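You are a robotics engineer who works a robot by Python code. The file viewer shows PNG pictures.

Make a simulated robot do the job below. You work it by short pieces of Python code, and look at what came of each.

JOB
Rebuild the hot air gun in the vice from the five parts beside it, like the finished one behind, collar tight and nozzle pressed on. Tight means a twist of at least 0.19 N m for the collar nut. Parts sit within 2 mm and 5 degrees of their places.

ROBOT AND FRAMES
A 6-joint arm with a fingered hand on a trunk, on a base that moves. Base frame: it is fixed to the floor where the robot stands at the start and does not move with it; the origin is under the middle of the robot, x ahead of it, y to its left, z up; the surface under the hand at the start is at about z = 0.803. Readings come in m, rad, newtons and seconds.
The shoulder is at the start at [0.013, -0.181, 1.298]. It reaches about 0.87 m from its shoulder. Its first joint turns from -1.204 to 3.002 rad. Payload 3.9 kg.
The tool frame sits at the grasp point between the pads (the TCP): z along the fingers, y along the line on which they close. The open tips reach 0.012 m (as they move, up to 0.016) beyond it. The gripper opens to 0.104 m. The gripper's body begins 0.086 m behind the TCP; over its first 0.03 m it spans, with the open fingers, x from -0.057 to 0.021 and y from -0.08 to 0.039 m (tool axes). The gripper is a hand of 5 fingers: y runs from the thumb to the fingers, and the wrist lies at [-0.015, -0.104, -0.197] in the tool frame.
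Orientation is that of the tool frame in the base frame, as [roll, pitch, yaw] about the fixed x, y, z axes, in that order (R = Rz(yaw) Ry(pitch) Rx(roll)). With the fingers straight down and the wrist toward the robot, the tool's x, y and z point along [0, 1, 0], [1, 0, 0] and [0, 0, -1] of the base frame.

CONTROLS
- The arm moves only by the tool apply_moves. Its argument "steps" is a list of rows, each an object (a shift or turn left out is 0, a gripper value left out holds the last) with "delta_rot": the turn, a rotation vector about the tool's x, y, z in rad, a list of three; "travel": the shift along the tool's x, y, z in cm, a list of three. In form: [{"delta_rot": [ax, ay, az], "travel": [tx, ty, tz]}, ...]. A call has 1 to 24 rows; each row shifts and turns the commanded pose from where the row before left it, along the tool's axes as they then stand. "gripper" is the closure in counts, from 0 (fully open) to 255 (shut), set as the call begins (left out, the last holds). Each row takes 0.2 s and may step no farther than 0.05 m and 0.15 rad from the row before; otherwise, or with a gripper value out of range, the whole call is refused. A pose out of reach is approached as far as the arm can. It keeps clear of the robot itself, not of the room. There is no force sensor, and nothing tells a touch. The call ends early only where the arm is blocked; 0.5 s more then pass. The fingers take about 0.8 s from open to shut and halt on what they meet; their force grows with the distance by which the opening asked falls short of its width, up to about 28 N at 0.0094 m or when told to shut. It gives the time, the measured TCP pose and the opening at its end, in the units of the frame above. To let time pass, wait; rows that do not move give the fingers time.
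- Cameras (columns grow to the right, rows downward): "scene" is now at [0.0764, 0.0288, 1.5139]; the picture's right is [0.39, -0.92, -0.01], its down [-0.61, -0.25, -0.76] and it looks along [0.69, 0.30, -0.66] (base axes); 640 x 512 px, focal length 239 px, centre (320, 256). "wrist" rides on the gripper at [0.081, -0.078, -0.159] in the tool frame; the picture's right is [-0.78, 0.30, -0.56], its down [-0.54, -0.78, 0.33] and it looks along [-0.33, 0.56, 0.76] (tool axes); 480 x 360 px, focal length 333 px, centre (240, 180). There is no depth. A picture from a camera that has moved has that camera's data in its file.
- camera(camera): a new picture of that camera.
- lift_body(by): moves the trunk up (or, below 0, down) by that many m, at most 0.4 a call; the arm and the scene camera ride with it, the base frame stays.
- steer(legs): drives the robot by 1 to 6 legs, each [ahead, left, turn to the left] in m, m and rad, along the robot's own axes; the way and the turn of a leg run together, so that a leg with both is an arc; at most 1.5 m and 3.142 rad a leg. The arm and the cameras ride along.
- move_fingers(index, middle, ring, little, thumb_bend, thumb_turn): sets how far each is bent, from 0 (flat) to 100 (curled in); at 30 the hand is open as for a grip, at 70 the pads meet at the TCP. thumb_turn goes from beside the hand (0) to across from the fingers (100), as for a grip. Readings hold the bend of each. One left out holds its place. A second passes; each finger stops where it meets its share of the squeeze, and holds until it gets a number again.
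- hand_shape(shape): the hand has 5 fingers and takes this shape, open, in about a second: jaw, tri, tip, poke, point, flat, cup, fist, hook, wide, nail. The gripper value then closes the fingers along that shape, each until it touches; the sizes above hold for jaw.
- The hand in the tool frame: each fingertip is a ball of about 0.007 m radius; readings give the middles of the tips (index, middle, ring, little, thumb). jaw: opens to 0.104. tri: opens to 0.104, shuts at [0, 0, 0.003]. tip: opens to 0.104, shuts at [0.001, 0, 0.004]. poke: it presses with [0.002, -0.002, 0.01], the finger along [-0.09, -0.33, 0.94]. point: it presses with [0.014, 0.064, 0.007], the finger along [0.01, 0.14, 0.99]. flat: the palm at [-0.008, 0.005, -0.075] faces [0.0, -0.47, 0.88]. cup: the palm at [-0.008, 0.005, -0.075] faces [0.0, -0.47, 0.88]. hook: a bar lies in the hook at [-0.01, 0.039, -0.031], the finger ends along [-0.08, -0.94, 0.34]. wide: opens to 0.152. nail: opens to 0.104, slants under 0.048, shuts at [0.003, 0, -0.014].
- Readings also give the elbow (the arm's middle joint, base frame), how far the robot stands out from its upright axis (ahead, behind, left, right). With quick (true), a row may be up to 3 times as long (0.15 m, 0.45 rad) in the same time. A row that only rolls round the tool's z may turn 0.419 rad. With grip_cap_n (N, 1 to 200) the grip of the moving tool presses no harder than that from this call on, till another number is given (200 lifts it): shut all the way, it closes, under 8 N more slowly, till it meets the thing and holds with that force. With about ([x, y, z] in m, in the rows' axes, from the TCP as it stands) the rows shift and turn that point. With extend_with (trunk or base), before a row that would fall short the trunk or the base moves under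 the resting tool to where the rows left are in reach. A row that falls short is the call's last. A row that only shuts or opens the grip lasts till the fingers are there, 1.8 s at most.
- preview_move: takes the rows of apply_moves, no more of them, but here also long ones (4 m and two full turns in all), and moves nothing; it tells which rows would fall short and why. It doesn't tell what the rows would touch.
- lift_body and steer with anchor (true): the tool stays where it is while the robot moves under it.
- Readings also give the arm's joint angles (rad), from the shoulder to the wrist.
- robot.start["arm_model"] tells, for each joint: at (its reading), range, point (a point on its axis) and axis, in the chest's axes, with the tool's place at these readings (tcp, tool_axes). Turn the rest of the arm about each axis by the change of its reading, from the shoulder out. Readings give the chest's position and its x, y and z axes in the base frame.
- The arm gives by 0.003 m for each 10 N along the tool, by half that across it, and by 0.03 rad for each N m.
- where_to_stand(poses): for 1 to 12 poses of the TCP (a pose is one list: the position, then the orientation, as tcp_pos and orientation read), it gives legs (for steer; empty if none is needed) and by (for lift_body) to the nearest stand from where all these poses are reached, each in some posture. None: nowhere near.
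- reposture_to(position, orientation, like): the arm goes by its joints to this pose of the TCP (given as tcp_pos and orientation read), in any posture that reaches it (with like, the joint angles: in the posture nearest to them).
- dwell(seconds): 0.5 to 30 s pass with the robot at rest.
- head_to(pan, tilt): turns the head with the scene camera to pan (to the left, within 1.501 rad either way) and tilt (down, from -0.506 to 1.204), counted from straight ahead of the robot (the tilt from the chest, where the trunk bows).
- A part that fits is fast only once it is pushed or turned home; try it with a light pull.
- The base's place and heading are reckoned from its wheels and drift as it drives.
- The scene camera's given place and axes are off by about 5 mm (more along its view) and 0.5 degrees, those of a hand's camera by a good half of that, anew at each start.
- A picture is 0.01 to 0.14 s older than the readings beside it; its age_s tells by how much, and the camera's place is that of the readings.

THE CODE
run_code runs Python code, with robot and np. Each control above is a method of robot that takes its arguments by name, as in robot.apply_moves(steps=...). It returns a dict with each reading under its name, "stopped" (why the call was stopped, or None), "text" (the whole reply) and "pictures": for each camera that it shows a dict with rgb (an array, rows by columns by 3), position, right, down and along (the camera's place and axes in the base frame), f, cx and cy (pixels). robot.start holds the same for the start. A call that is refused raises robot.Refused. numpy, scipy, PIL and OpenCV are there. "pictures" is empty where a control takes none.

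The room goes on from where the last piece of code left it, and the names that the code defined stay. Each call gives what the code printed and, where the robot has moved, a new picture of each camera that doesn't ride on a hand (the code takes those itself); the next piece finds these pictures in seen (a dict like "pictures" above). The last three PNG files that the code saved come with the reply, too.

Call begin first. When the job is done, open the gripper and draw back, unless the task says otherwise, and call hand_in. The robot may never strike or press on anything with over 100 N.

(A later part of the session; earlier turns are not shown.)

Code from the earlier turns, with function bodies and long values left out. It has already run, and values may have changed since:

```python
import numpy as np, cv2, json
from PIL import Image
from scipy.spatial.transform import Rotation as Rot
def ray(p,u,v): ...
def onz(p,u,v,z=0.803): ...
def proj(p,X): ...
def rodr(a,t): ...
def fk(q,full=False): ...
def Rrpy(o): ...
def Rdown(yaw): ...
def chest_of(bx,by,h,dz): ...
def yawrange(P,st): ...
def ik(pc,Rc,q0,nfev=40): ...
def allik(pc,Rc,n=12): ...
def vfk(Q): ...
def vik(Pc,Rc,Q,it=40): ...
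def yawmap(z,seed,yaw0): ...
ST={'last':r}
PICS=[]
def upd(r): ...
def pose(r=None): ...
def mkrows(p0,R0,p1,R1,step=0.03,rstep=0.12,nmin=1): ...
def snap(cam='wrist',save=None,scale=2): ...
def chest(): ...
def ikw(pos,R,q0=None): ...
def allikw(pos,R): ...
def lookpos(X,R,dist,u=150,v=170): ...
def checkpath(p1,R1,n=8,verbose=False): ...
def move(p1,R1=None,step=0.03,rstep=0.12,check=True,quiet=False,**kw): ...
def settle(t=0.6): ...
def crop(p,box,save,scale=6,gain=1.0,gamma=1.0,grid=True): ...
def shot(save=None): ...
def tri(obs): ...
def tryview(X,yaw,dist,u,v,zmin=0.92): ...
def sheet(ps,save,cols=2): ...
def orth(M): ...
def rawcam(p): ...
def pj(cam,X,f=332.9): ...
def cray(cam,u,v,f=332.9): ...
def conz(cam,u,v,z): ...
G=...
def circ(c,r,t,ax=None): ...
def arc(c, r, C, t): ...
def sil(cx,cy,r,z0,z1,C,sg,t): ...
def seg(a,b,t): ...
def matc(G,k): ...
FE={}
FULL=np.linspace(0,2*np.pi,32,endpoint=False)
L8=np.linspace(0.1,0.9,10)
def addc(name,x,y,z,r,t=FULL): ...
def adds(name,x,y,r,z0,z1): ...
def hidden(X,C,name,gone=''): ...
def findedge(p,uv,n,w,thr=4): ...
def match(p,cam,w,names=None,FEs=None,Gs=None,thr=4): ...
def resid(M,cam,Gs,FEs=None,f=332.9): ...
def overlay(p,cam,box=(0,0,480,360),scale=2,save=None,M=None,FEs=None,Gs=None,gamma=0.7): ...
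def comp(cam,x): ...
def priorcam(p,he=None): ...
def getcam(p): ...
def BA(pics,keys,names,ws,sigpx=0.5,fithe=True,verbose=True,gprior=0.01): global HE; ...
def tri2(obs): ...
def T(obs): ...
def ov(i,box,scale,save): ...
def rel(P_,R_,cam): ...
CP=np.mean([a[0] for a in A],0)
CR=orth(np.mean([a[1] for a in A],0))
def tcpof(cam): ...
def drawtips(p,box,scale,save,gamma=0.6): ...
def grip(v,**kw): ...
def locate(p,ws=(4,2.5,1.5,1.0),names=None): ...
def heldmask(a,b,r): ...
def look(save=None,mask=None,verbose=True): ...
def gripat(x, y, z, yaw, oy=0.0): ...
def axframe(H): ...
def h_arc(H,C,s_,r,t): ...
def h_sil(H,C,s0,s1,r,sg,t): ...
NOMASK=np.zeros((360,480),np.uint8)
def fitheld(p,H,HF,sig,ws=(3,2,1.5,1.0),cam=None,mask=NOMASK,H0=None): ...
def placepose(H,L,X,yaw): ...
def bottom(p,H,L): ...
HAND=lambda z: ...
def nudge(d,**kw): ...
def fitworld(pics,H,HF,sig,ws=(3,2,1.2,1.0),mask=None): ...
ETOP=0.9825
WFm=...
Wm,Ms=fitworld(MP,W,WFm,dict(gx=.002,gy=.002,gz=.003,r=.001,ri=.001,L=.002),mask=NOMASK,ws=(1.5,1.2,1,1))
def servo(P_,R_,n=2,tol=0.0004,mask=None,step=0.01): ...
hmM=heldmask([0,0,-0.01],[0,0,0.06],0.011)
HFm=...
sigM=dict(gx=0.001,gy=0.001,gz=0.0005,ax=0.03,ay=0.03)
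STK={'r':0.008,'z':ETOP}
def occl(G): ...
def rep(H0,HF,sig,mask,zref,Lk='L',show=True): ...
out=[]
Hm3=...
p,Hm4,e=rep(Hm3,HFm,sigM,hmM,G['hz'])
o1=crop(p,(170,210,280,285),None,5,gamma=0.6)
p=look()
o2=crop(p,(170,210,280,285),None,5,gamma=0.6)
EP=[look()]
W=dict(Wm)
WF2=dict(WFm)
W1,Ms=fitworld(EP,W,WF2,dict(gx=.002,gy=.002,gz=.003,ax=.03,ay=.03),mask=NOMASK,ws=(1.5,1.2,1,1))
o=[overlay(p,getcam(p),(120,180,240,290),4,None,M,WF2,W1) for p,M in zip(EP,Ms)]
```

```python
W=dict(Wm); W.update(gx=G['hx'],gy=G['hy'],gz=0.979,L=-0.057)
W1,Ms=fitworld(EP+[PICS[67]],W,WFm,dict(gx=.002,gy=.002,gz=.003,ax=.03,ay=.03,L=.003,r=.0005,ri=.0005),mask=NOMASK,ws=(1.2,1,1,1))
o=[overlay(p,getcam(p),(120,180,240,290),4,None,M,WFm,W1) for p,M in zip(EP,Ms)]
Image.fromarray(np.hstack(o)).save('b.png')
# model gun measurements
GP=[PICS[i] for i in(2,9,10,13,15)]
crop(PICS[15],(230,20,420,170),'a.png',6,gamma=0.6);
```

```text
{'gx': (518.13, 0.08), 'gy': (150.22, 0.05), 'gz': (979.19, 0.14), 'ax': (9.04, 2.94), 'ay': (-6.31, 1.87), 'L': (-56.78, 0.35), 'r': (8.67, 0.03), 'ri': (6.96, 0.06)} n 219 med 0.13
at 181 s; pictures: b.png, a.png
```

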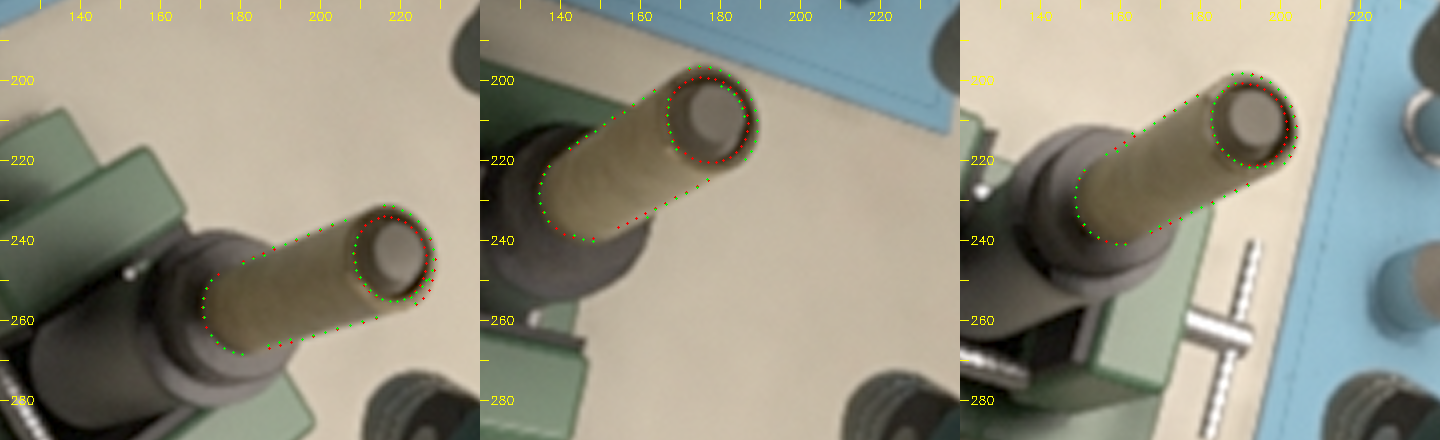

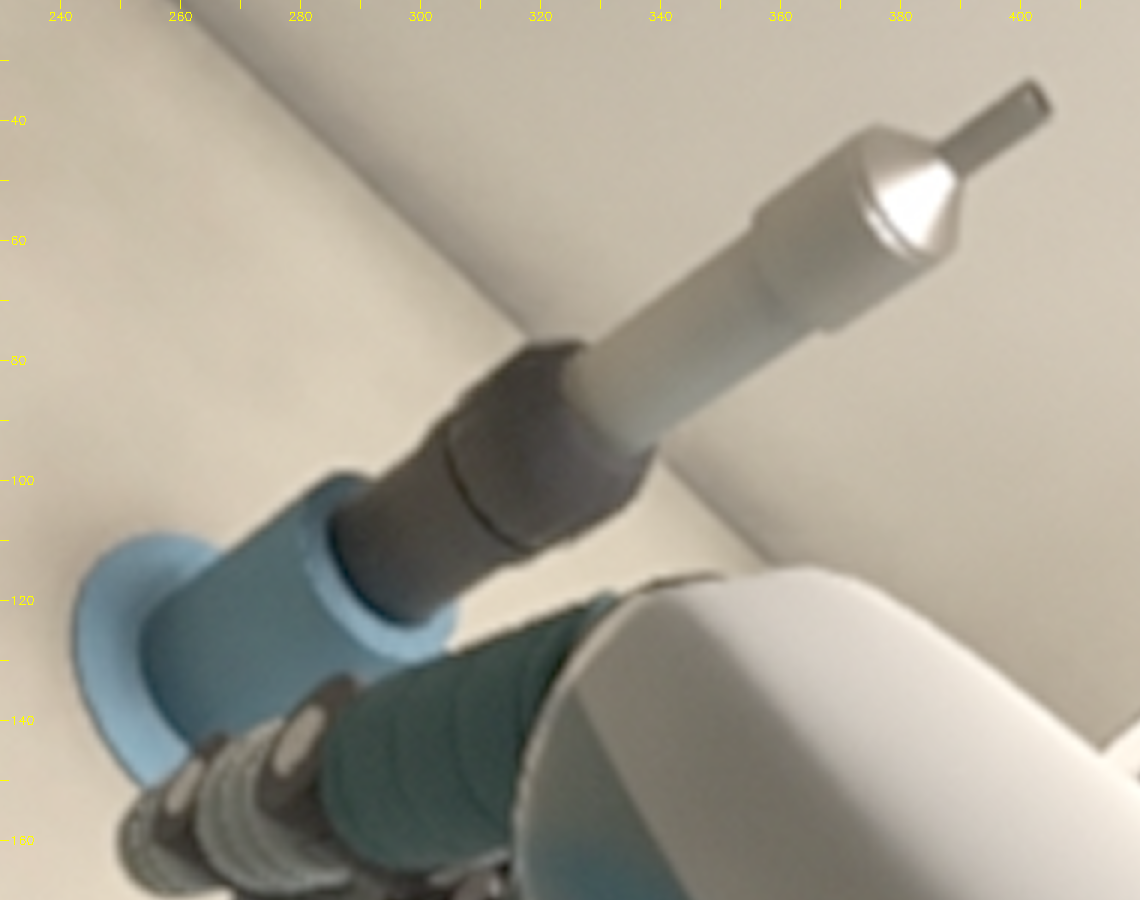

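```python
MTOP=0.9792; SLV=np.array([0.51813,0.15022])
move([0.58,0.04,1.0],Rdown(1.4),quiet=True)
TP=[]
for yaw in (0.8,2.2,1.5):
    Pg,Rg=gripat(G['tx'],G['ty'],0.884+0.028,yaw,0.002)
    try: move(Pg+[0,0,0.02],Rg,quiet=True); move(Pg,Rg,quiet=True); TP.append(look())
    except Exception as e: print(e)
W=dict(gx=G['tx'],gy=G['ty'],gz=0.8835,ax=0.,ay=0.,r=0.0103,rt=0.0101,ri=0.0043,L=-0.077,rf=0.0128)
WFt={'in':(lambda H,C,t:h_arc(H,C,0,H['ri'],t),FULL[::2]),'out':(lambda H,C,t:h_arc(H,C,0,H['rt'],t),FULL),'sa':(lambda H,C,t:h_sil(H,C,-0.004,-0.06,H['r'],1,t),L8),'sb':(lambda H,C,t:h_sil(H,C,-0.004,-0.06,H['r'],-1,t),L8),'bot':(lambda H,C,t:h_arc(H,C,H['L'],H['rf'],t),np.linspace(-1.9,1.9,20))}
Wt,Ms=fitworld(TP,W,WFt,dict(gx=.002,gy=.002,gz=.003,r=.001,rt=.001,ri=.001,L=.002,rf=.001),mask=NOMASK,ws=(1.5,1.2,1,1))
o=[overlay(p,getcam(p),(145,210,245,290),5,None,M,WFt,Wt) for p,M in zip(TP,Ms)]
Image.fromarray(np.hstack(o)).save('a.png')
```

```text
pic 71 true [0.602  0.0068 0.9139] -cmd mm [-1.3 -0.2 -1.6] rot mrad [-3.2  1.6  1.1] fit (171, 0.26) dx [-0.4 -0.7  0.4  2.6 -0.   0.2]
pic 72 true [0.604  0.0038 0.9153] -cmd mm [ 0.9 -0.7 -0.2] rot mrad [-0.8  3.5  0.9] fit (169, 0.25) dx [ 1.   0.7 -0.4 -0.4 -0.7 -0.1]
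pic 73 true [0.6026 0.006  0.9146] -cmd mm [-0.   0.2 -0.9] rot mrad [ 1.8 -2.6  2.4] fit (161, 0.3) dx [ 0.3  0.1 -0.5  0.6  0.9 -0.7]
{'gx': (604.55, 0.04), 'gy': (6.01, 0.04), 'gz': (883.02, 0.1), 'r': (10.79, 0.04), 'rt': (9.85, 0.04), 'ri': (4.73, 0.05), 'L': (-75.3, 0.3), 'rf': (13.4, 0.06)} n 242 med 0.15
at 193 s; pictures: scene, a.png
```

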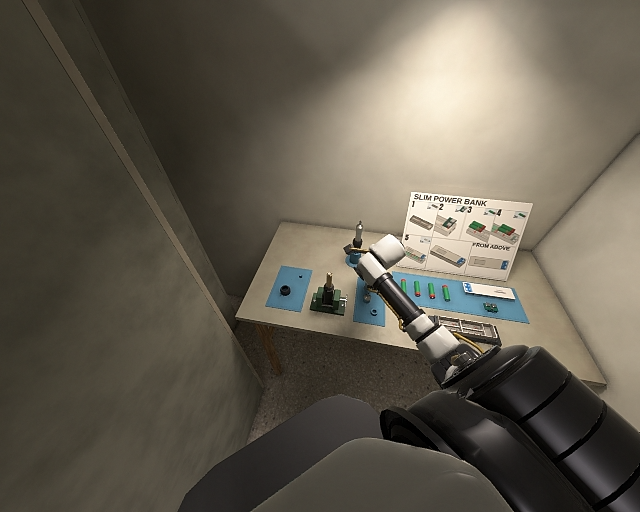

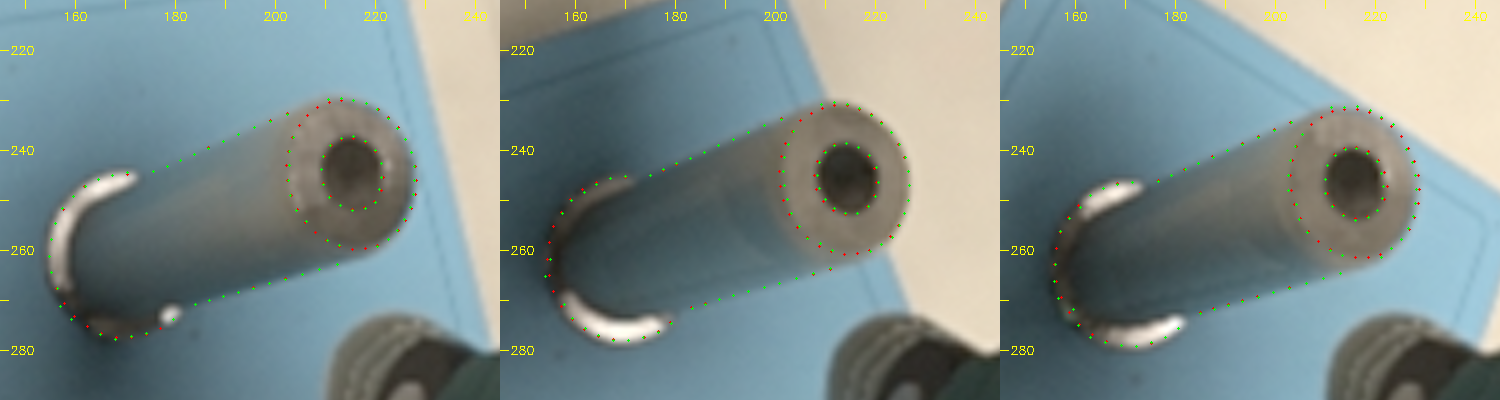

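```python
for k in('t_out','t_in','t_fl','t_s1','t_s-1'): FE.pop(k)
G.update(tx=Wt['gx'],ty=Wt['gy'],tz=Wt['gz'])
YT=1.5
Pg,Rg=gripat(Wt['gx'],Wt['gy'],Wt['gz']-0.010,YT,0.0014)
ST['off']=np.array([0,0,0.0008]); p=servo(Pg,Rg); ST['off']=0
grip(180)
r=grip(255,grip_cap_n=7); r=settle(1.0); print(r['opening'],r['fingertips'])
hmT=heldmask([0,0,-0.01],[0,0,0.075],0.015)
pt=look(mask=hmT)
g0=pt['RT'].T@(np.array([Wt['gx'],Wt['gy'],Wt['gz']])-pt['P']); a0=pt['RT'].T@np.array([0,0,-1.]); print(g0,a0)
Ht=dict(gx=g0[0],gy=g0[1],gz=g0[2],ax=a0[0],ay=a0[1],L=0.078,Lf=0.0755,r=0.0108,ri=0.0047,rf=0.0134,rt=0.00985)
HFt={'in':(lambda H,C,t:h_arc(H,C,0,H['ri'],t),FULL[::2]),'out':(lambda H,C,t:h_arc(H,C,0,H['rt'],t),FULL[::2]),'sa':(lambda H,C,t:h_sil(H,C,0.025,0.062,H['r'],1,t),L8),'sb':(lambda H,C,t:h_sil(H,C,0.03,0.062,H['r'],-1,t),L8),'bot':(lambda H,C,t:h_arc(H,C,H['Lf'],H['rf'],t),np.linspace(-1.9,1.9,20))}
sigT=dict(gx=0.001,gy=0.001,gz=0.0003,ax=0.03,ay=0.03)
Ht1,M=fitheld(pt,Ht,HFt,sigT,ws=(2,1.5,1)); overlay(pt,(CP,CR),(160,200,285,290),8,'a.png',M,HFt,Ht1);
```

```text
pic 74 true [0.6032 0.0062 0.877 ] -cmd mm [ 0.1  0.1 -0.3] rot mrad [ 0.5 -0.5  2.1] fit (86, 0.15) dx [ 1.   0.1 -0.1 -0.2  1.3 -0.9]
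pic 75 true [0.6033 0.0061 0.8772] -cmd mm [0.3 0.1 0.4] rot mrad [ 0.4 -0.7  2.1] fit (87, 0.14) dx [ 1.   0.1 -0.2 -0.2  1.2 -0.9]
pic 76 true [0.6029 0.0051 0.8767] -cmd mm [ 0.1 -1.   0.6] rot mrad [ 2.8 -1.2  3. ] fit (89, 0.19) dx [ 0.1 -0.5  0.4  0.1 -0.5  0.3]
servo err mm [ 0.21  1.05 -0.22]
0.0138 [[0.0091, 0.0118, 0.0041], [-0.0078, 0.0145, 0.0041], [-0.0248, -0.0056, -0.0633], [-0.0375, -0.006, -0.0694], [-0.0001, -0.0178, 0.0031]]
pic 77 true [0.603  0.0052 0.8766] -cmd mm [ 0.1 -0.8  0.5] rot mrad [ 3.2 -1.4  2.7] fit (92, 0.18) dx [ 0.1 -0.5  0.5 -0.  -0.5  0.6]
[ 0.00095252  0.00148602 -0.00637612] [-0.00329839 -0.00112572  0.99999393]
{'gx': (0.3, 0.18), 'gy': (0.19, 0.21), 'gz': (-6.35, 0.28), 'ax': (-2.62, 2.54), 'ay': (3.95, 2.85)} n 52 med 0.35
at 200 s; pictures: scene, a.png
```

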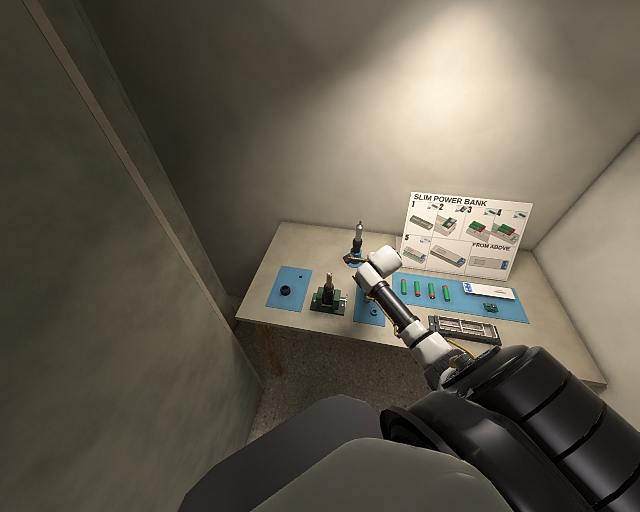

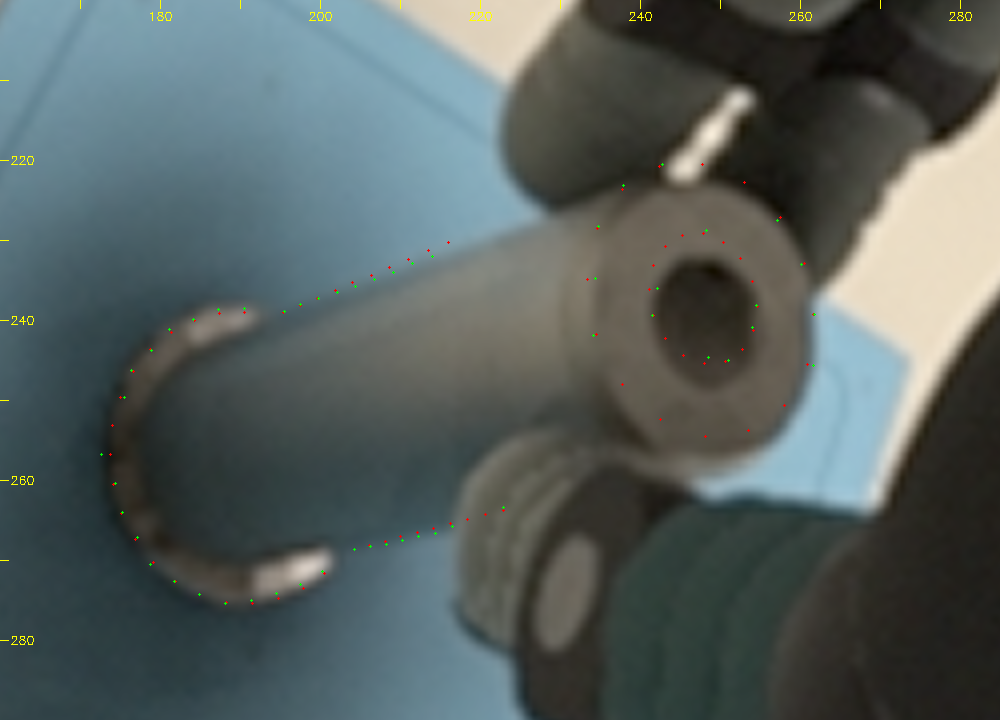

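```python
Ht1['gy']-=0.0013; Ht1['ay']+=0.017
Ht1,M=fitheld(pt,Ht1,HFt,sigT,ws=(3,2,1.5,1))
ST['gone']='emt'
nudge([0,0,0.03],step=0.008)
pt2=look(mask=hmT); Ht2,M=fitheld(pt2,Ht1,HFt,sigT,ws=(4,3,2,1.5,1)); print(ST['last']['fingertips'])
move([0.59,0.03,1.0],Rdown(1.6),quiet=True)
pt3=look(mask=hmT); Ht2,M=fitheld(pt3,Ht2,HFt,sigT,ws=(4,3,2,1.5,1)); print(ST['last']['fingertips'])
overlay(pt3,(CP,CR),(160,200,285,290),8,'a.png',M,HFt,Ht2);
```

```text
{'gx': (-0.48, 0.17), 'gy': (-1.24, 0.15), 'gz': (-6.38, 0.27), 'ax': (9.42, 2.24), 'ay': (27.79, 2.07)} n 64 med 0.14
pic 78 true [0.6037 0.0043 0.9066] -cmd mm [ 0.8 -1.7  0.5] rot mrad [ 3.5 -0.2  2. ] fit (110, 0.18) dx [ 0.3 -0.8 -0.2  1.3 -0.8 -0.9]
{'gx': (-0.55, 0.17), 'gy': (-1.04, 0.16), 'gz': (-6.28, 0.27), 'ax': (20.17, 2.15), 'ay': (15.03, 2.08)} n 67 med 0.19
[[0.0091, 0.0118, 0.0041], [-0.0078, 0.0145, 0.0041], [-0.0254, -0.005, -0.0642], [-0.0375, -0.006, -0.0694], [0.0004, -0.0176, 0.003]]
pic 79 true [0.5903 0.0286 1.0004] -cmd mm [ 0.3 -1.4  0.4] rot mrad [3.8 1.  0.1] fit (126, 0.12) dx [ 0.   0.3 -0.   0.2 -0.9 -0.6]
{'gx': (-0.92, 0.16), 'gy': (-0.45, 0.16), 'gz': (-6.32, 0.27), 'ax': (21.88, 2.1), 'ay': (-1.61, 2.07)} n 66 med 0.08
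[[0.0088, 0.0113, 0.0038], [-0.009, 0.0136, 0.0039], [-0.0251, -0.0052, -0.0648], [-0.0369, -0.0068, -0.07], [0.0, -0.0174, 0.0031]]
at 204 s; pictures: scene, a.png
```

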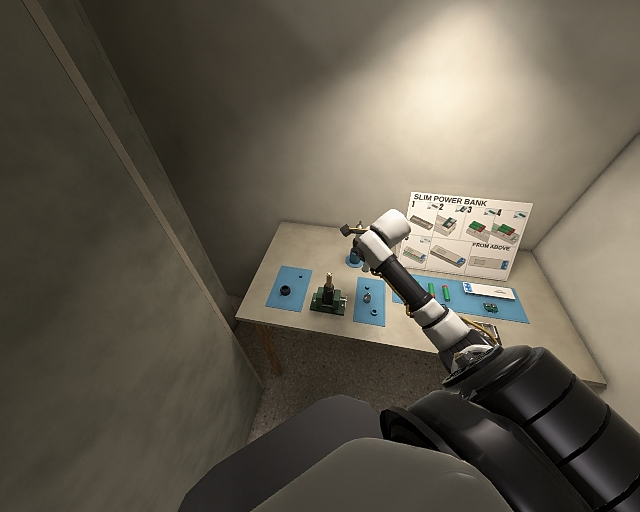

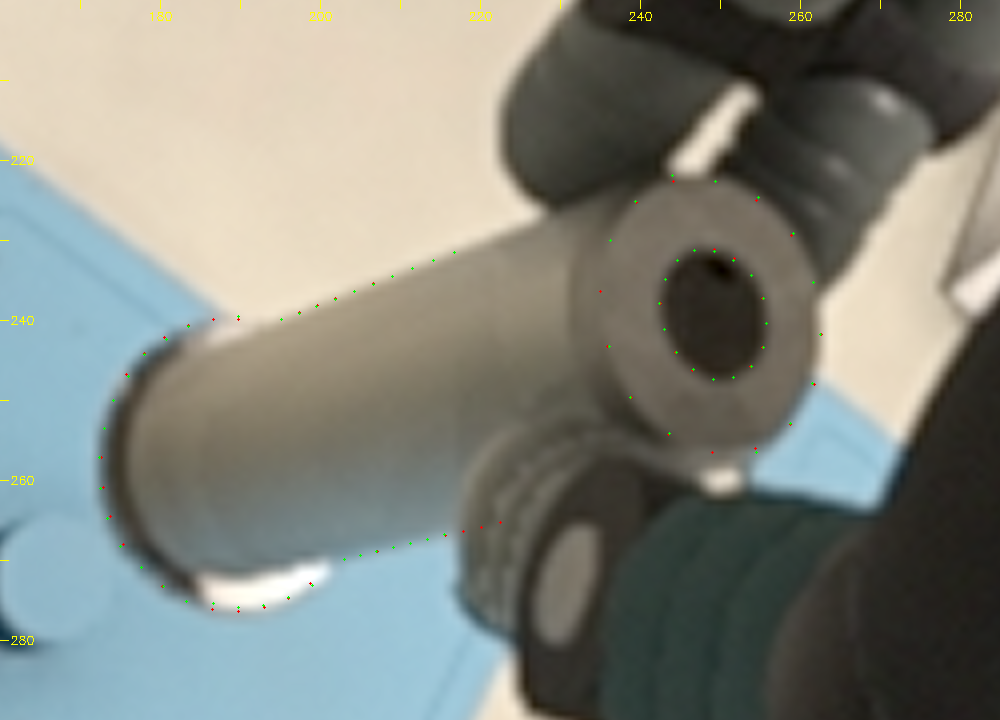

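```python
S_=dict(x=Wt['gx'],y=Wt['gy'],z=0.812,r=0.009)
SF={'top':(lambda H,C,t:arc([H['x'],H['y'],H['z']],H['r'],C,t),np.linspace(-2.0,2.0,24))}
S1,Ms=fitworld([pt3],S_,SF,dict(z=.005,r=.002),mask=NOMASK,ws=(3,2,1.5,1)); overlay(pt3,getcam(pt3),(140,225,220,295),12,'b.png',Ms[0],SF,S1);
o=[crop(p,(145,235,195,290),None,10,gamma=0.7) for p in TP]
Image.fromarray(np.hstack(o)).save('a.png')
```

```text
{'z': (816.61, 0.5), 'r': (7.79, 0.13)} n 24 med 0.13
at 204 s; pictures: b.png, a.png
```

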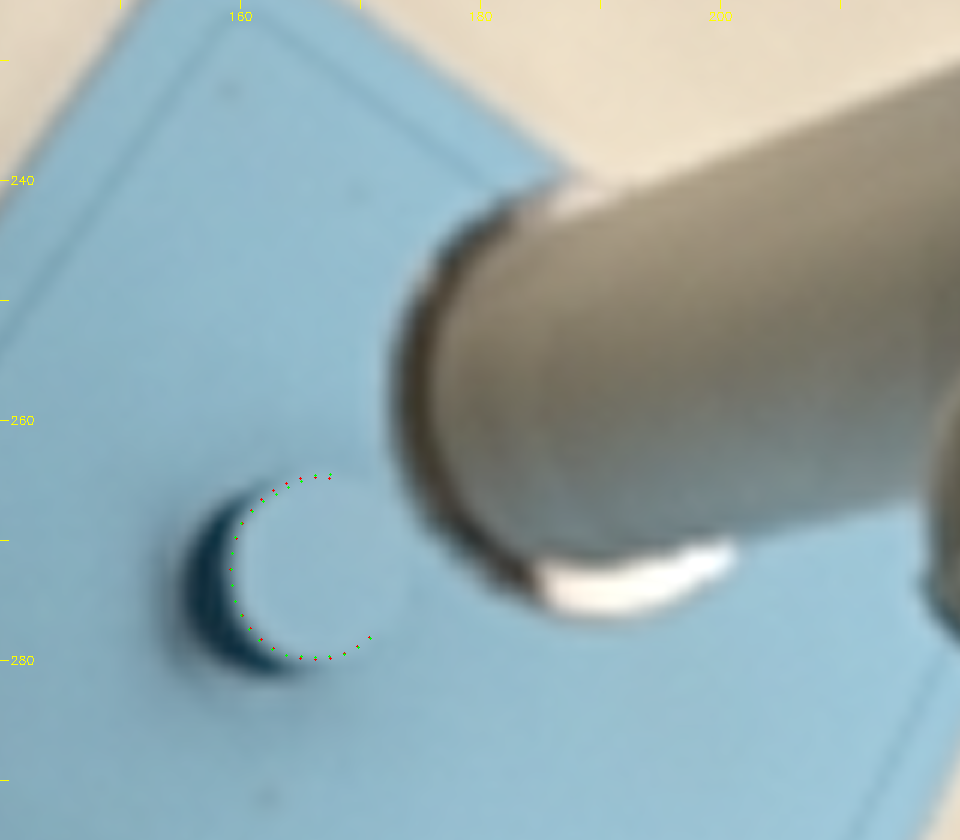

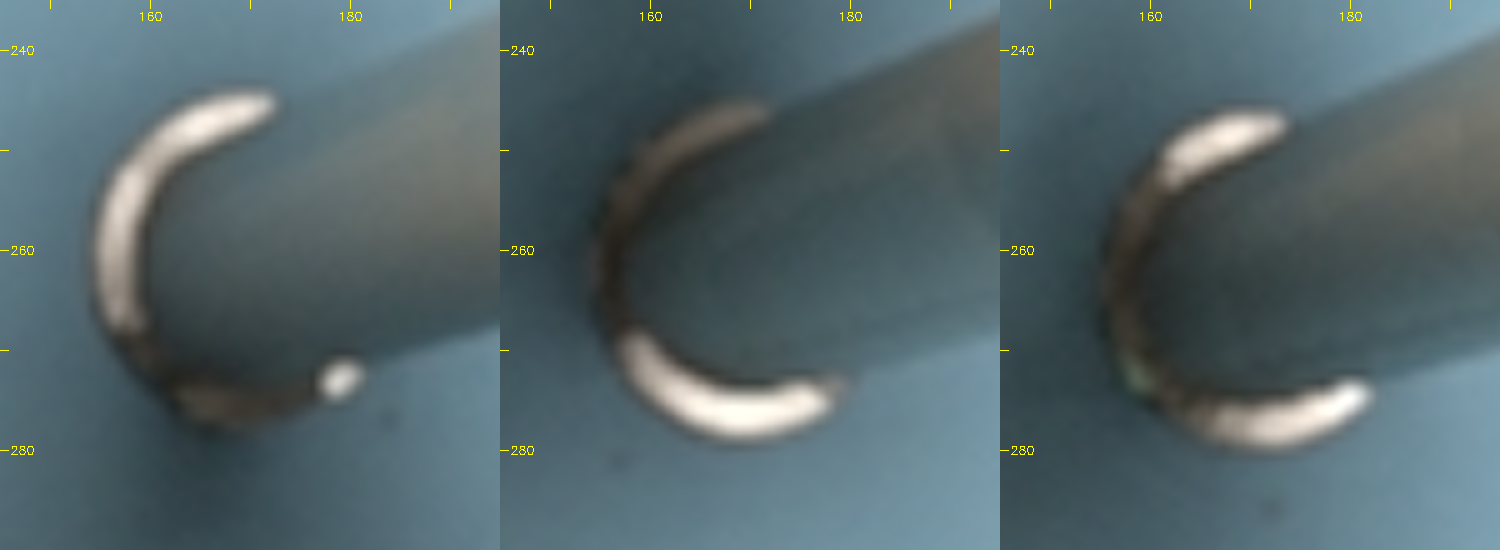

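```python
WFt2=dict(WFt); WFt2['inn']=(lambda H,C,t:h_arc(H,C,H['Li'],H['r'],t),np.linspace(-1.3,1.3,16))
W=dict(Wt);W['Li']=-0.0757
Wt2,Ms=fitworld(TP,W,WFt2,dict(gx=.002,gy=.002,gz=.003,r=.001,rt=.001,ri=.001,L=.002,Li=.002,rf=.001),mask=NOMASK,ws=(1.2,1,1))
HFt['inn']=(lambda H,C,t:h_arc(H,C,H['Li'],H['r'],t),np.linspace(-1.3,1.3,16))
Ht2['Li']=-Wt2['Li']; Ht2['L']=0.0776
sigT2=dict(sigT); sigT2['Lf']=0.001; Ht2['Lf']=0.0765
for p in (pt,pt2,pt3):
    H_,M=fitheld(p,Ht1 | dict(Li=Ht2['Li'],Lf=0.0765),HFt,sigT2,ws=(1.5,1.2,1)) if p is pt else fitheld(p,Ht2,HFt,sigT2,ws=(1.5,1.2,1))
Ht3=H_
overlay(pt3,(CP,CR),(160,200,285,290),8,'a.png',M,HFt,Ht3);
```

```text
{'gx': (604.54, 0.04), 'gy': (6.03, 0.04), 'gz': (883.04, 0.1), 'r': (10.77, 0.04), 'rt': (9.85, 0.04), 'ri': (4.73, 0.05), 'L': (-75.23, 0.3), 'Li': (-75.33, 0.27), 'rf': (13.41, 0.06)} n 281 med 0.15
{'gx': (-0.48, 0.17), 'gy': (-1.25, 0.15), 'gz': (-6.39, 0.27), 'ax': (11.99, 2.13), 'ay': (25.54, 1.97), 'Lf': (75.79, 0.45)} n 77 med 0.15
{'gx': (-0.61, 0.17), 'gy': (-0.96, 0.16), 'gz': (-6.19, 0.27), 'ax': (17.36, 2.01), 'ay': (16.54, 1.87), 'Lf': (76.24, 0.36)} n 80 med 0.17
{'gx': (-0.93, 0.16), 'gy': (-0.44, 0.16), 'gz': (-6.31, 0.27), 'ax': (21.9, 1.91), 'ay': (-1.07, 1.85), 'Lf': (75.74, 0.35)} n 82 med 0.09
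at 204 s; pictures: a.png
```

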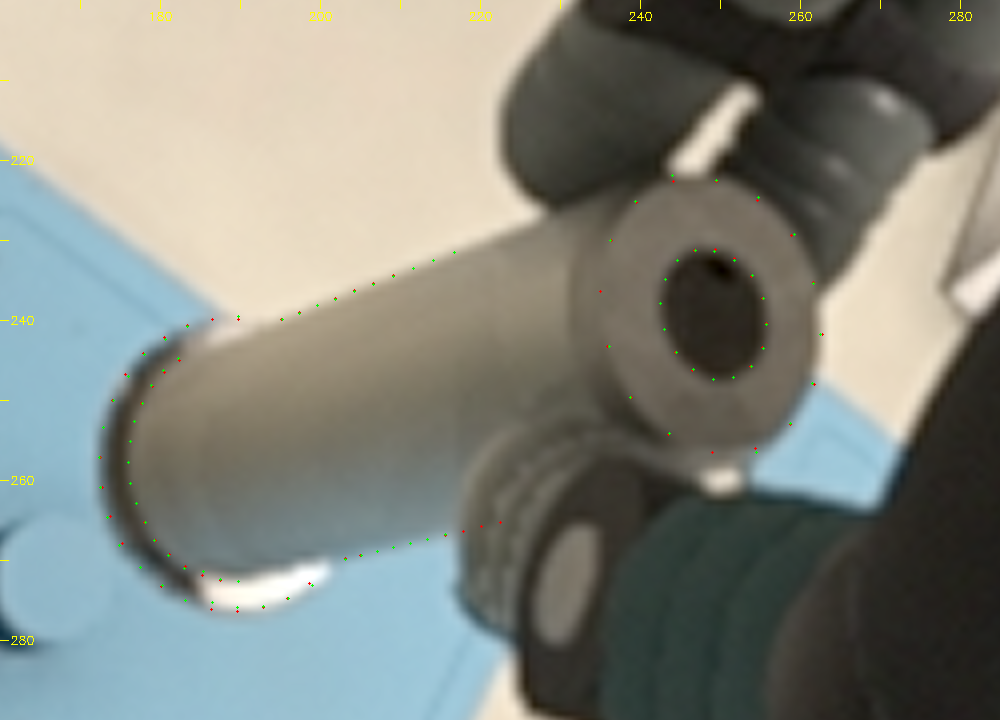

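```python
Ht3['Lf']=0.0758
YP=2.0
TG=lambda z:np.array([SLV[0],SLV[1],z])
Pt,Rt=placepose(Ht3,Ht3['L'],TG(ETOP+0.02),YP)
move([0.575,0.07,Pt[2]],Rdown(1.8),quiet=True); move(Pt,Rt,step=0.02)
def repT(H0,HF,sig,mask,X,ws=(3,2,1.5,1)):
    p=look(mask=mask); H,M=fitheld(p,H0,HF,sig,ws=ws); b,a=bottom(p,H,H['L']); p['HM']=M; p['H']=H
    e=b-X
    print('  bottom-target mm',(e*1000).round(2),'axis',a.round(4),'tips',[ST['last']['fingertips'][i] for i in(0,1,4)])
    return p,H,e
p,Ht4,e=repT(Ht3,HFt,sigT,hmT,TG(MTOP)); Ht4['gz']=Ht3['gz']
Pt,Rt=placepose(Ht4,Ht4['L'],TG(ETOP+0.004),YP); move(Pt-(p['P']-ST['cmd'][0]),Rt,step=0.006)
p,Ht5,e=repT(Ht4,HFt,sigT,hmT,TG(MTOP))
overlay(p,(CP,CR),(120,200,270,300),7,'a.png',p['HM'],HFt,Ht5);
```

```text
at [0.5184 0.151  1.0764] err mm [ 0.2 -0.1  2.6] rot err [ 0.0002  0.0041 -0.0021] q [0.333, 0.223, 0.0, 2.136, 0.098, -1.831, 0.218] open 0.0146
pic 80 true [0.5182 0.1515 1.0761] -cmd mm [-0.   0.4  2.3] rot mrad [ 3.6  4.  -3.2] fit (202, 0.08) dx [-0.3 -0.1  0.1  1.5  0.  -0.8]
{'gx': (-0.99, 0.17), 'gy': (-0.41, 0.16), 'gz': (-6.31, 0.27), 'ax': (18.95, 1.95), 'ay': (0.38, 1.8)} n 82 med 0.13
  bottom-target mm [-0.05  0.46 25.61] axis [-0.0015  0.0015 -1.    ] tips [[0.0088, 0.0113, 0.0038], [-0.009, 0.0136, 0.0039], [0.0, -0.0174, 0.0031]]
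at [0.5184 0.1511 1.0552] err mm [ 0.2  0.3 -0.3] rot err [-0.0019  0.0016 -0.002 ] q [0.286, 0.215, 0.0, 2.119, 0.086, -1.77, 0.216] open 0.0136
pic 81 true [0.5181 0.1516 1.0556] -cmd mm [-0.1  0.8  0.2] rot mrad [ 0.3  1.5 -3.4] fit (194, 0.07) dx [0.3 0.6 0.8 0.8 1.6 0.5]
{'gx': (-1.61, 0.17), 'gy': (-1.18, 0.16), 'gz': (-6.33, 0.27), 'ax': (7.5, 2.01), 'ay': (15.62, 1.84)} n 81 med 0.18
  bottom-target mm [ 0.82 -0.75  5.22] axis [ 0.0171 -0.0038 -0.9998] tips [[0.0081, 0.0108, 0.0041], [-0.009, 0.0136, 0.0039], [-0.0015, -0.0179, 0.0033]]
at 208 s; pictures: scene, a.png
```

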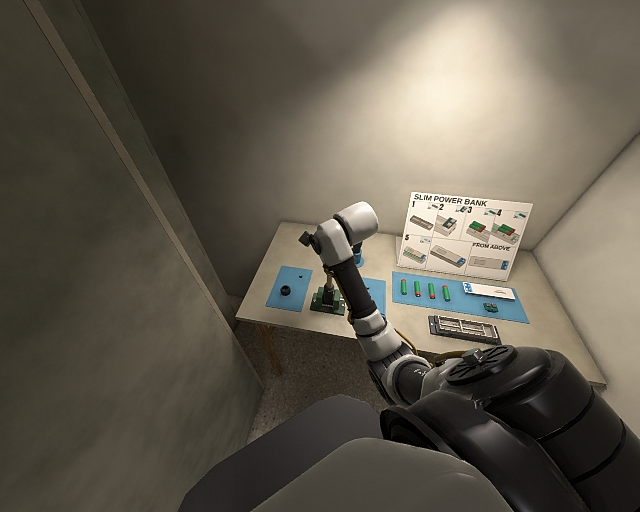

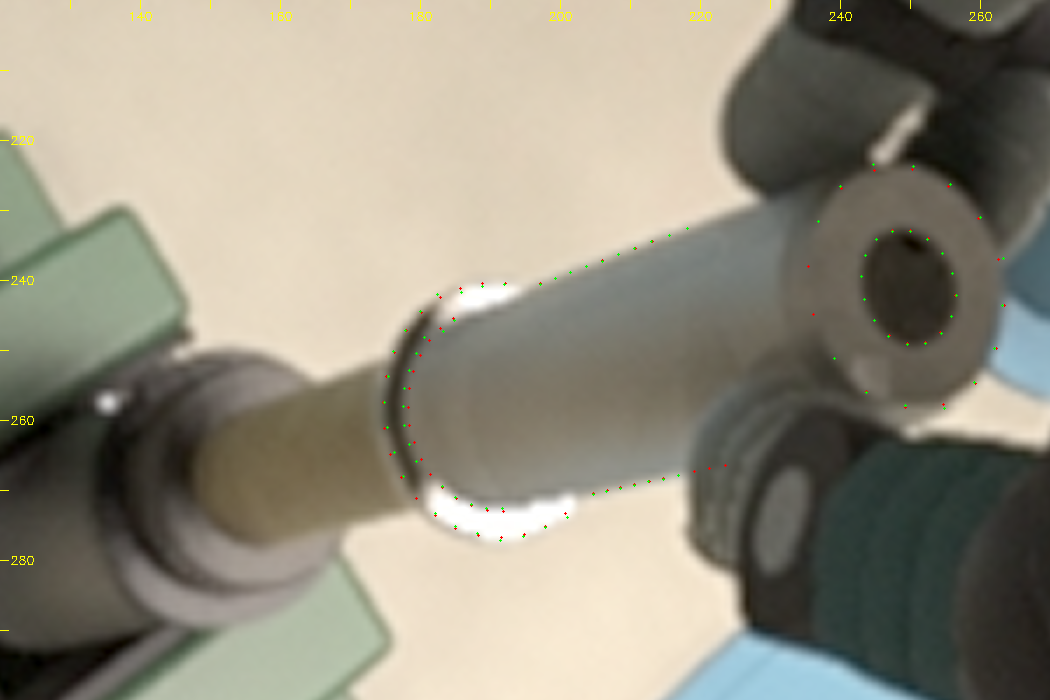

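```python
def align(p,H,X,yaw,step=0.002,gain=1.0):
    # command so that bottom goes to X with axis vertical, allowing for measured pose error
    Pt,Rt=placepose(H,H['L'],X,yaw)
    dR=Rot.from_matrix(Rt@p['RT'].T).as_rotvec(); dR[2]=0
    Rm=Rot.from_rotvec(dR*gain).as_matrix()
    g,a=axframe(H); b=g+a*H['L']
    Pn=np.array(X)-Rm@p['RT']@b
    move(ST['cmd'][0]+(Pn-p['P']),Rm@ST['cmd'][1],step=step,rstep=0.01,quiet=True,check=False)
Ht5['gz']=Ht3['gz']; Ht5['Lf']=0.0754
align(p,Ht5,TG(MTOP+0.003),YP)
p,Ht5,e=repT(Ht5,HFt,sigT,hmT,TG(MTOP),ws=(2,1.5,1))
nudge([-e[0],-e[1],0.0015-e[2]])
p,Ht5,e=repT(Ht5,HFt,sigT,hmT,TG(MTOP),ws=(2,1.5,1))
overlay(p,(CP,CR),(120,200,270,300),7,'a.png',p['HM'],HFt,Ht5);
```

```text
pic 82 true [0.5194 0.151  1.053 ] -cmd mm [ 0.8 -0.2 -0.3] rot mrad [-3.5 -5.2 -3.9] fit (191, 0.09) dx [ 0.1  1.  -0.  -0.5  0.1  1. ]
{'gx': (-1.37, 0.16), 'gy': (-1.25, 0.16), 'gz': (-6.24, 0.27), 'ax': (10.41, 1.88), 'ay': (27.0, 1.78)} n 85 med 0.14
  bottom-target mm [ 1.95 -0.58  2.48] axis [ 0.0159  0.0036 -0.9999] tips [[0.0092, 0.0115, 0.0044], [-0.009, 0.0136, 0.0039], [0.0001, -0.0172, 0.0029]]
pic 83 true [0.5176 0.1516 1.0523] -cmd mm [ 1.  -0.3  0.1] rot mrad [-2.7 -4.9 -2.9] fit (189, 0.06) dx [-0.7  0.2 -0.4  0.5 -0.5  2.5]
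{'gx': (-1.37, 0.16), 'gy': (-1.26, 0.15), 'gz': (-6.23, 0.27), 'ax': (10.76, 1.87), 'ay': (27.15, 1.76)} n 85 med 0.14
  bottom-target mm [0.13 0.03 1.82] axis [ 0.0156  0.0047 -0.9999] tips [[0.0092, 0.0115, 0.0044], [-0.009, 0.0136, 0.0039], [0.0001, -0.0172, 0.0029]]
at 211 s; pictures: scene, a.png
```

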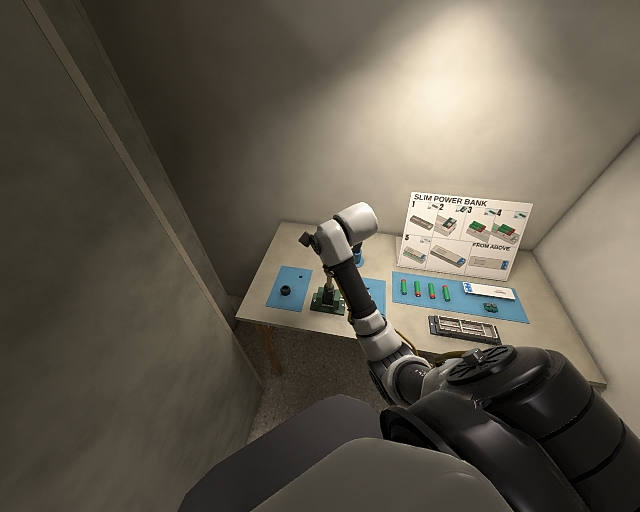

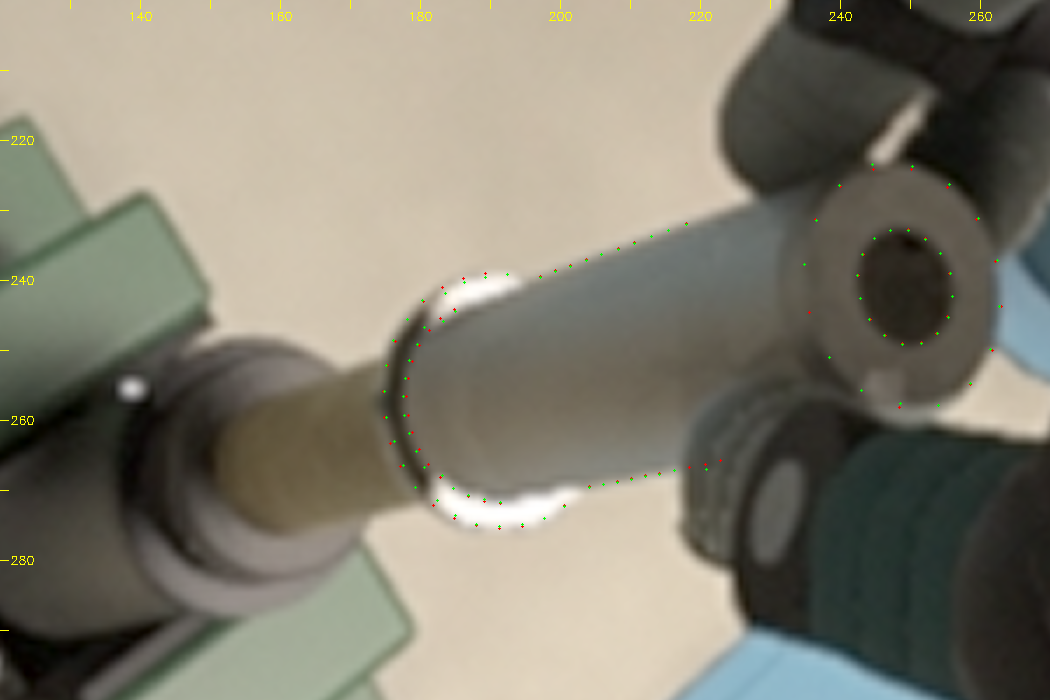

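```python
out=[]
for dz in (-0.002,-0.002,-0.002,-0.003):
    nudge([-e[0]*0.5,-e[1]*0.5,dz],step=0.001)
    p,Ht5,e=repT(Ht5,HFt,sigT,hmT,TG(MTOP),ws=(2,1.5,1)); out.append(crop(p,(140,210,280,295),None,4,gamma=0.6))
    if (p['P'][2]-ST['cmd'][0][2])>0.0015 or np.hypot(e[0],e[1])>0.002: print('halt'); break
while len(out)<4: out.append(out[-1]*0)
Image.fromarray(np.vstack([np.hstack(out[:2]),np.hstack(out[2:])])).save('a.png')
```

```text
pic 84 true [0.518  0.1508 1.0508] -cmd mm [ 1.4 -1.   0.5] rot mrad [-3.4 -4.3 -3.2] fit (186, 0.07) dx [-0.7  0.9  0.9 -0.4  0.8  1. ]
{'gx': (-1.39, 0.16), 'gy': (-1.23, 0.15), 'gz': (-6.22, 0.27), 'ax': (10.59, 1.91), 'ay': (26.8, 1.76)} n 85 med 0.16
  bottom-target mm [ 0.49 -0.78  0.25] axis [ 0.0148  0.0038 -0.9999] tips [[0.0092, 0.0115, 0.0044], [-0.009, 0.0136, 0.0039], [0.0001, -0.0172, 0.0029]]
pic 85 true [0.5182 0.1508 1.0484] -cmd mm [ 1.9 -1.4  0.2] rot mrad [-1.7 -5.  -3.1] fit (186, 0.06) dx [-0.3 -0.5 -0.4  3.1  0.1  1.8]
{'gx': (-1.46, 0.17), 'gy': (-0.87, 0.16), 'gz': (-6.23, 0.27), 'ax': (17.9, 1.92), 'ay': (13.76, 1.77)} n 83 med 0.14
  bottom-target mm [-0.1  -0.49 -2.1 ] axis [ 5.0e-04  6.7e-03 -1.0e+00] tips [[0.0092, 0.0115, 0.0044], [-0.009, 0.0136, 0.0039], [0.0001, -0.0172, 0.0029]]
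pic 86 true [0.517  0.1524 1.047 ] -cmd mm [ 0.7 -0.   0.8] rot mrad [-2.8 -5.9 -3.3] fit (183, 0.07) dx [-0.  -0.   0.7  1.7  0.3 -0.1]
{'gx': (-1.37, 0.16), 'gy': (-0.85, 0.16), 'gz': (-6.23, 0.27), 'ax': (7.83, 1.88), 'ay': (17.1, 1.81)} n 86 med 0.18
  bottom-target mm [-0.63  0.55 -3.5 ] axis [ 0.0087 -0.0021 -1.    ] tips [[0.0092, 0.0115, 0.0044], [-0.009, 0.0136, 0.0039], [0.0001, -0.0172, 0.0029]]
pic 87 true [0.5178 0.1511 1.0432] -cmd mm [ 1.2 -1.1 -0.1] rot mrad [-2.2 -5.  -3.4] fit (177, 0.05) dx [-0.4  0.4  0.1 -0.9 -0.   0.1]
{'gx': (-1.44, 0.17), 'gy': (-0.84, 0.16), 'gz': (-6.24, 0.27), 'ax': (16.24, 1.93), 'ay': (13.71, 1.76)} n 84 med 0.15
  bottom-target mm [-0.37 -0.32 -7.31] axis [ 0.0012  0.0046 -1.    ] tips [[0.0092, 0.0115, 0.0044], [-0.009, 0.0136, 0.0039], [0.0001, -0.0172, 0.0029]]
at 216 s; pictures: scene, a.png
```

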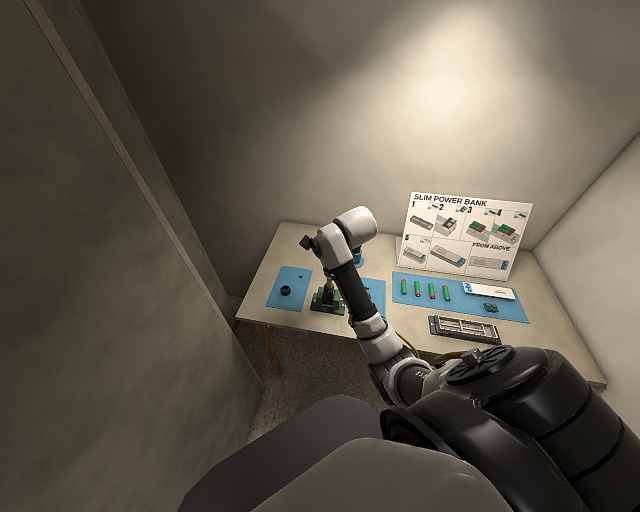

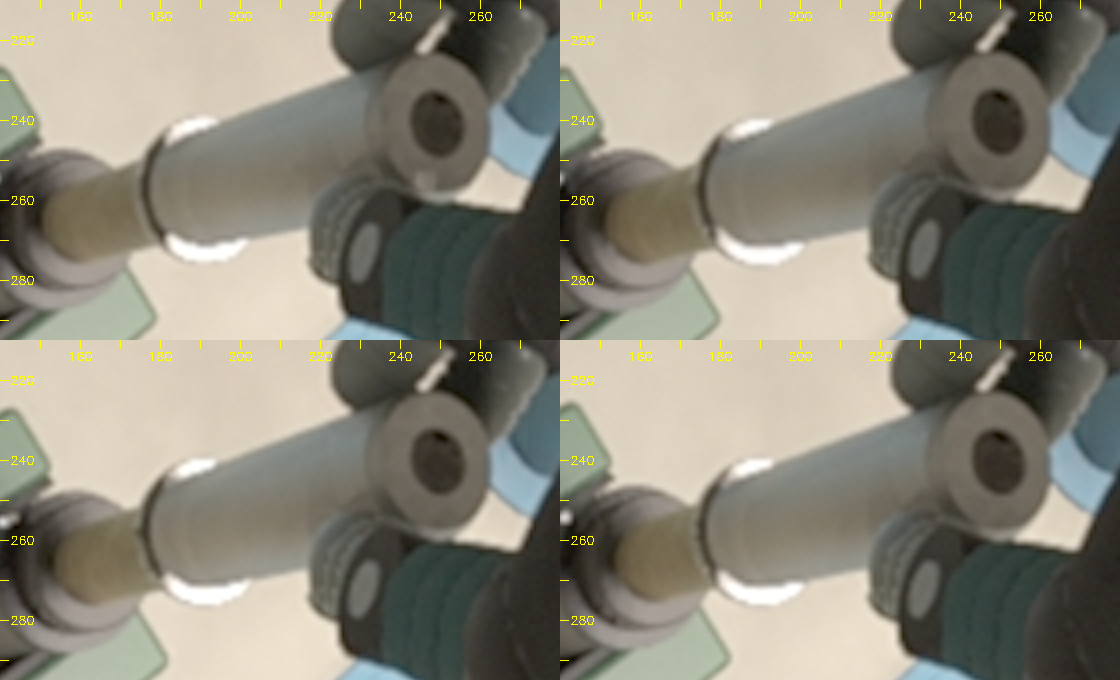

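```python
out=[]
for dz in (-0.012,-0.015,-0.015,-0.005,-0.002,-0.002):
    nudge([-e[0]*0.3,-e[1]*0.3,dz],step=0.002)
    p,Ht5,e=repT(Ht5,HFt,sigT,hmT,HAND(G['hz']),ws=(2,1.5,1)); out.append(crop(p,(140,210,280,295),None,4,gamma=0.6))
    if (p['P'][2]-ST['cmd'][0][2])>0.0015 or np.hypot(e[0],e[1])>0.002: print('halt'); break
out=out[-4:]
while len(out)<4: out.append(out[-1]*0)
Image.fromarray(np.vstack([np.hstack(out[:2]),np.hstack(out[2:])])).save('a.png')
```

```text
pic 88 true [0.5179 0.1515 1.031 ] -cmd mm [ 1.2 -0.8 -0.3] rot mrad [-3.5  2.7 -3.2] fit (173, 0.07) dx [-0.   0.6  0.5  0.4  0.4  1.8]
{'gx': (-1.5, 0.17), 'gy': (-0.88, 0.16), 'gz': (-6.21, 0.27), 'ax': (20.69, 1.94), 'ay': (19.08, 1.77)} n 83 med 0.14
  bottom-target mm [-7.20e-01  3.00e-02  3.75e+01] axis [-0.0034  0.0097 -0.9999] tips [[0.0092, 0.0115, 0.0044], [-0.009, 0.0136, 0.0039], [0.0001, -0.0172, 0.0029]]
pic 89 true [0.518  0.152  1.0159] -cmd mm [ 1.  -0.3 -0.4] rot mrad [-2.8  2.9 -3.4] fit (163, 0.06) dx [-0.5  0.2  0.8  0.1  0.5 -0.1]
{'gx': (-1.79, 0.17), 'gy': (-0.86, 0.16), 'gz': (-6.23, 0.27), 'ax': (14.07, 1.93), 'ay': (13.91, 1.74)} n 83 med 0.12
  bottom-target mm [-0.73 -0.32 22.46] axis [-0.0056  0.0022 -1.    ] tips [[0.0092, 0.0115, 0.0044], [-0.009, 0.0136, 0.0039], [0.0001, -0.0172, 0.0029]]
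pic 90 true [0.5184 0.1521 1.0012] -cmd mm [ 1.2 -0.3 -0.1] rot mrad [-4.   3.6 -2.5] fit (147, 0.06) dx [-0.4  0.4  0.5 -1.4  0.1  0.5]
{'gx': (-1.58, 0.17), 'gy': (-1.03, 0.16), 'gz': (-6.21, 0.27), 'ax': (19.58, 2.05), 'ay': (12.21, 1.8)} n 81 med 0.14
  bottom-target mm [-0.89  0.13  7.69] axis [-0.0101  0.0053 -0.9999] tips [[0.0092, 0.0115, 0.0044], [-0.009, 0.0136, 0.0039], [0.0001, -0.0172, 0.0029]]
pic 91 true [0.5185 0.1517 0.9962] -cmd mm [ 1.  -0.7 -0.1] rot mrad [-3.4  3.8 -3. ] fit (149, 0.05) dx [-0.3  0.1  0.7 -0.2  0.4  0.4]
{'gx': (-1.58, 0.17), 'gy': (-1.04, 0.16), 'gz': (-6.23, 0.27), 'ax': (22.97, 2.06), 'ay': (11.28, 1.85)} n 79 med 0.13
  bottom-target mm [-1.04 -0.04  2.77] axis [-0.0126  0.0086 -0.9999] tips [[0.0092, 0.0115, 0.0044], [-0.009, 0.0136, 0.0039], [0.0001, -0.0172, 0.0029]]
pic 92 true [0.5187 0.1517 0.9942] -cmd mm [ 1.  -0.6 -0.1] rot mrad [-2.5  3.6 -2.4] fit (147, 0.06) dx [-0.9 -0.1  0.9 -1.  -1.  -0.2]
{'gx': (-1.61, 0.16), 'gy': (-1.0, 0.15), 'gz': (-6.22, 0.27), 'ax': (24.91, 1.93), 'ay': (8.0, 1.75)} n 83 med 0.12
  bottom-target mm [-0.99  0.13  0.71] axis [-0.0162  0.0099 -0.9998] tips [[0.0092, 0.0115, 0.0044], [-0.009, 0.0136, 0.0039], [0.0001, -0.0172, 0.0029]]
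pic 93 true [0.5194 0.1518 0.9931] -cmd mm [ 1.3 -0.5  0.8] rot mrad [-3.9  3.  -2.5] fit (146, 0.08) dx [ 0.6  0.6  0.4 -1.4  2.6  0.9]
{'gx': (-1.89, 0.17), 'gy': (-0.77, 0.16), 'gz': (-6.26, 0.27), 'ax': (33.53, 1.98), 'ay': (4.07, 1.77)} n 84 med 0.14
  bottom-target mm [-0.53  0.37 -0.32] axis [-0.0228  0.0147 -0.9996] tips [[0.0092, 0.0115, 0.0044], [-0.009, 0.0136, 0.0039], [0.0001, -0.0172, 0.0029]]
at 227 s; pictures: scene, a.png
```

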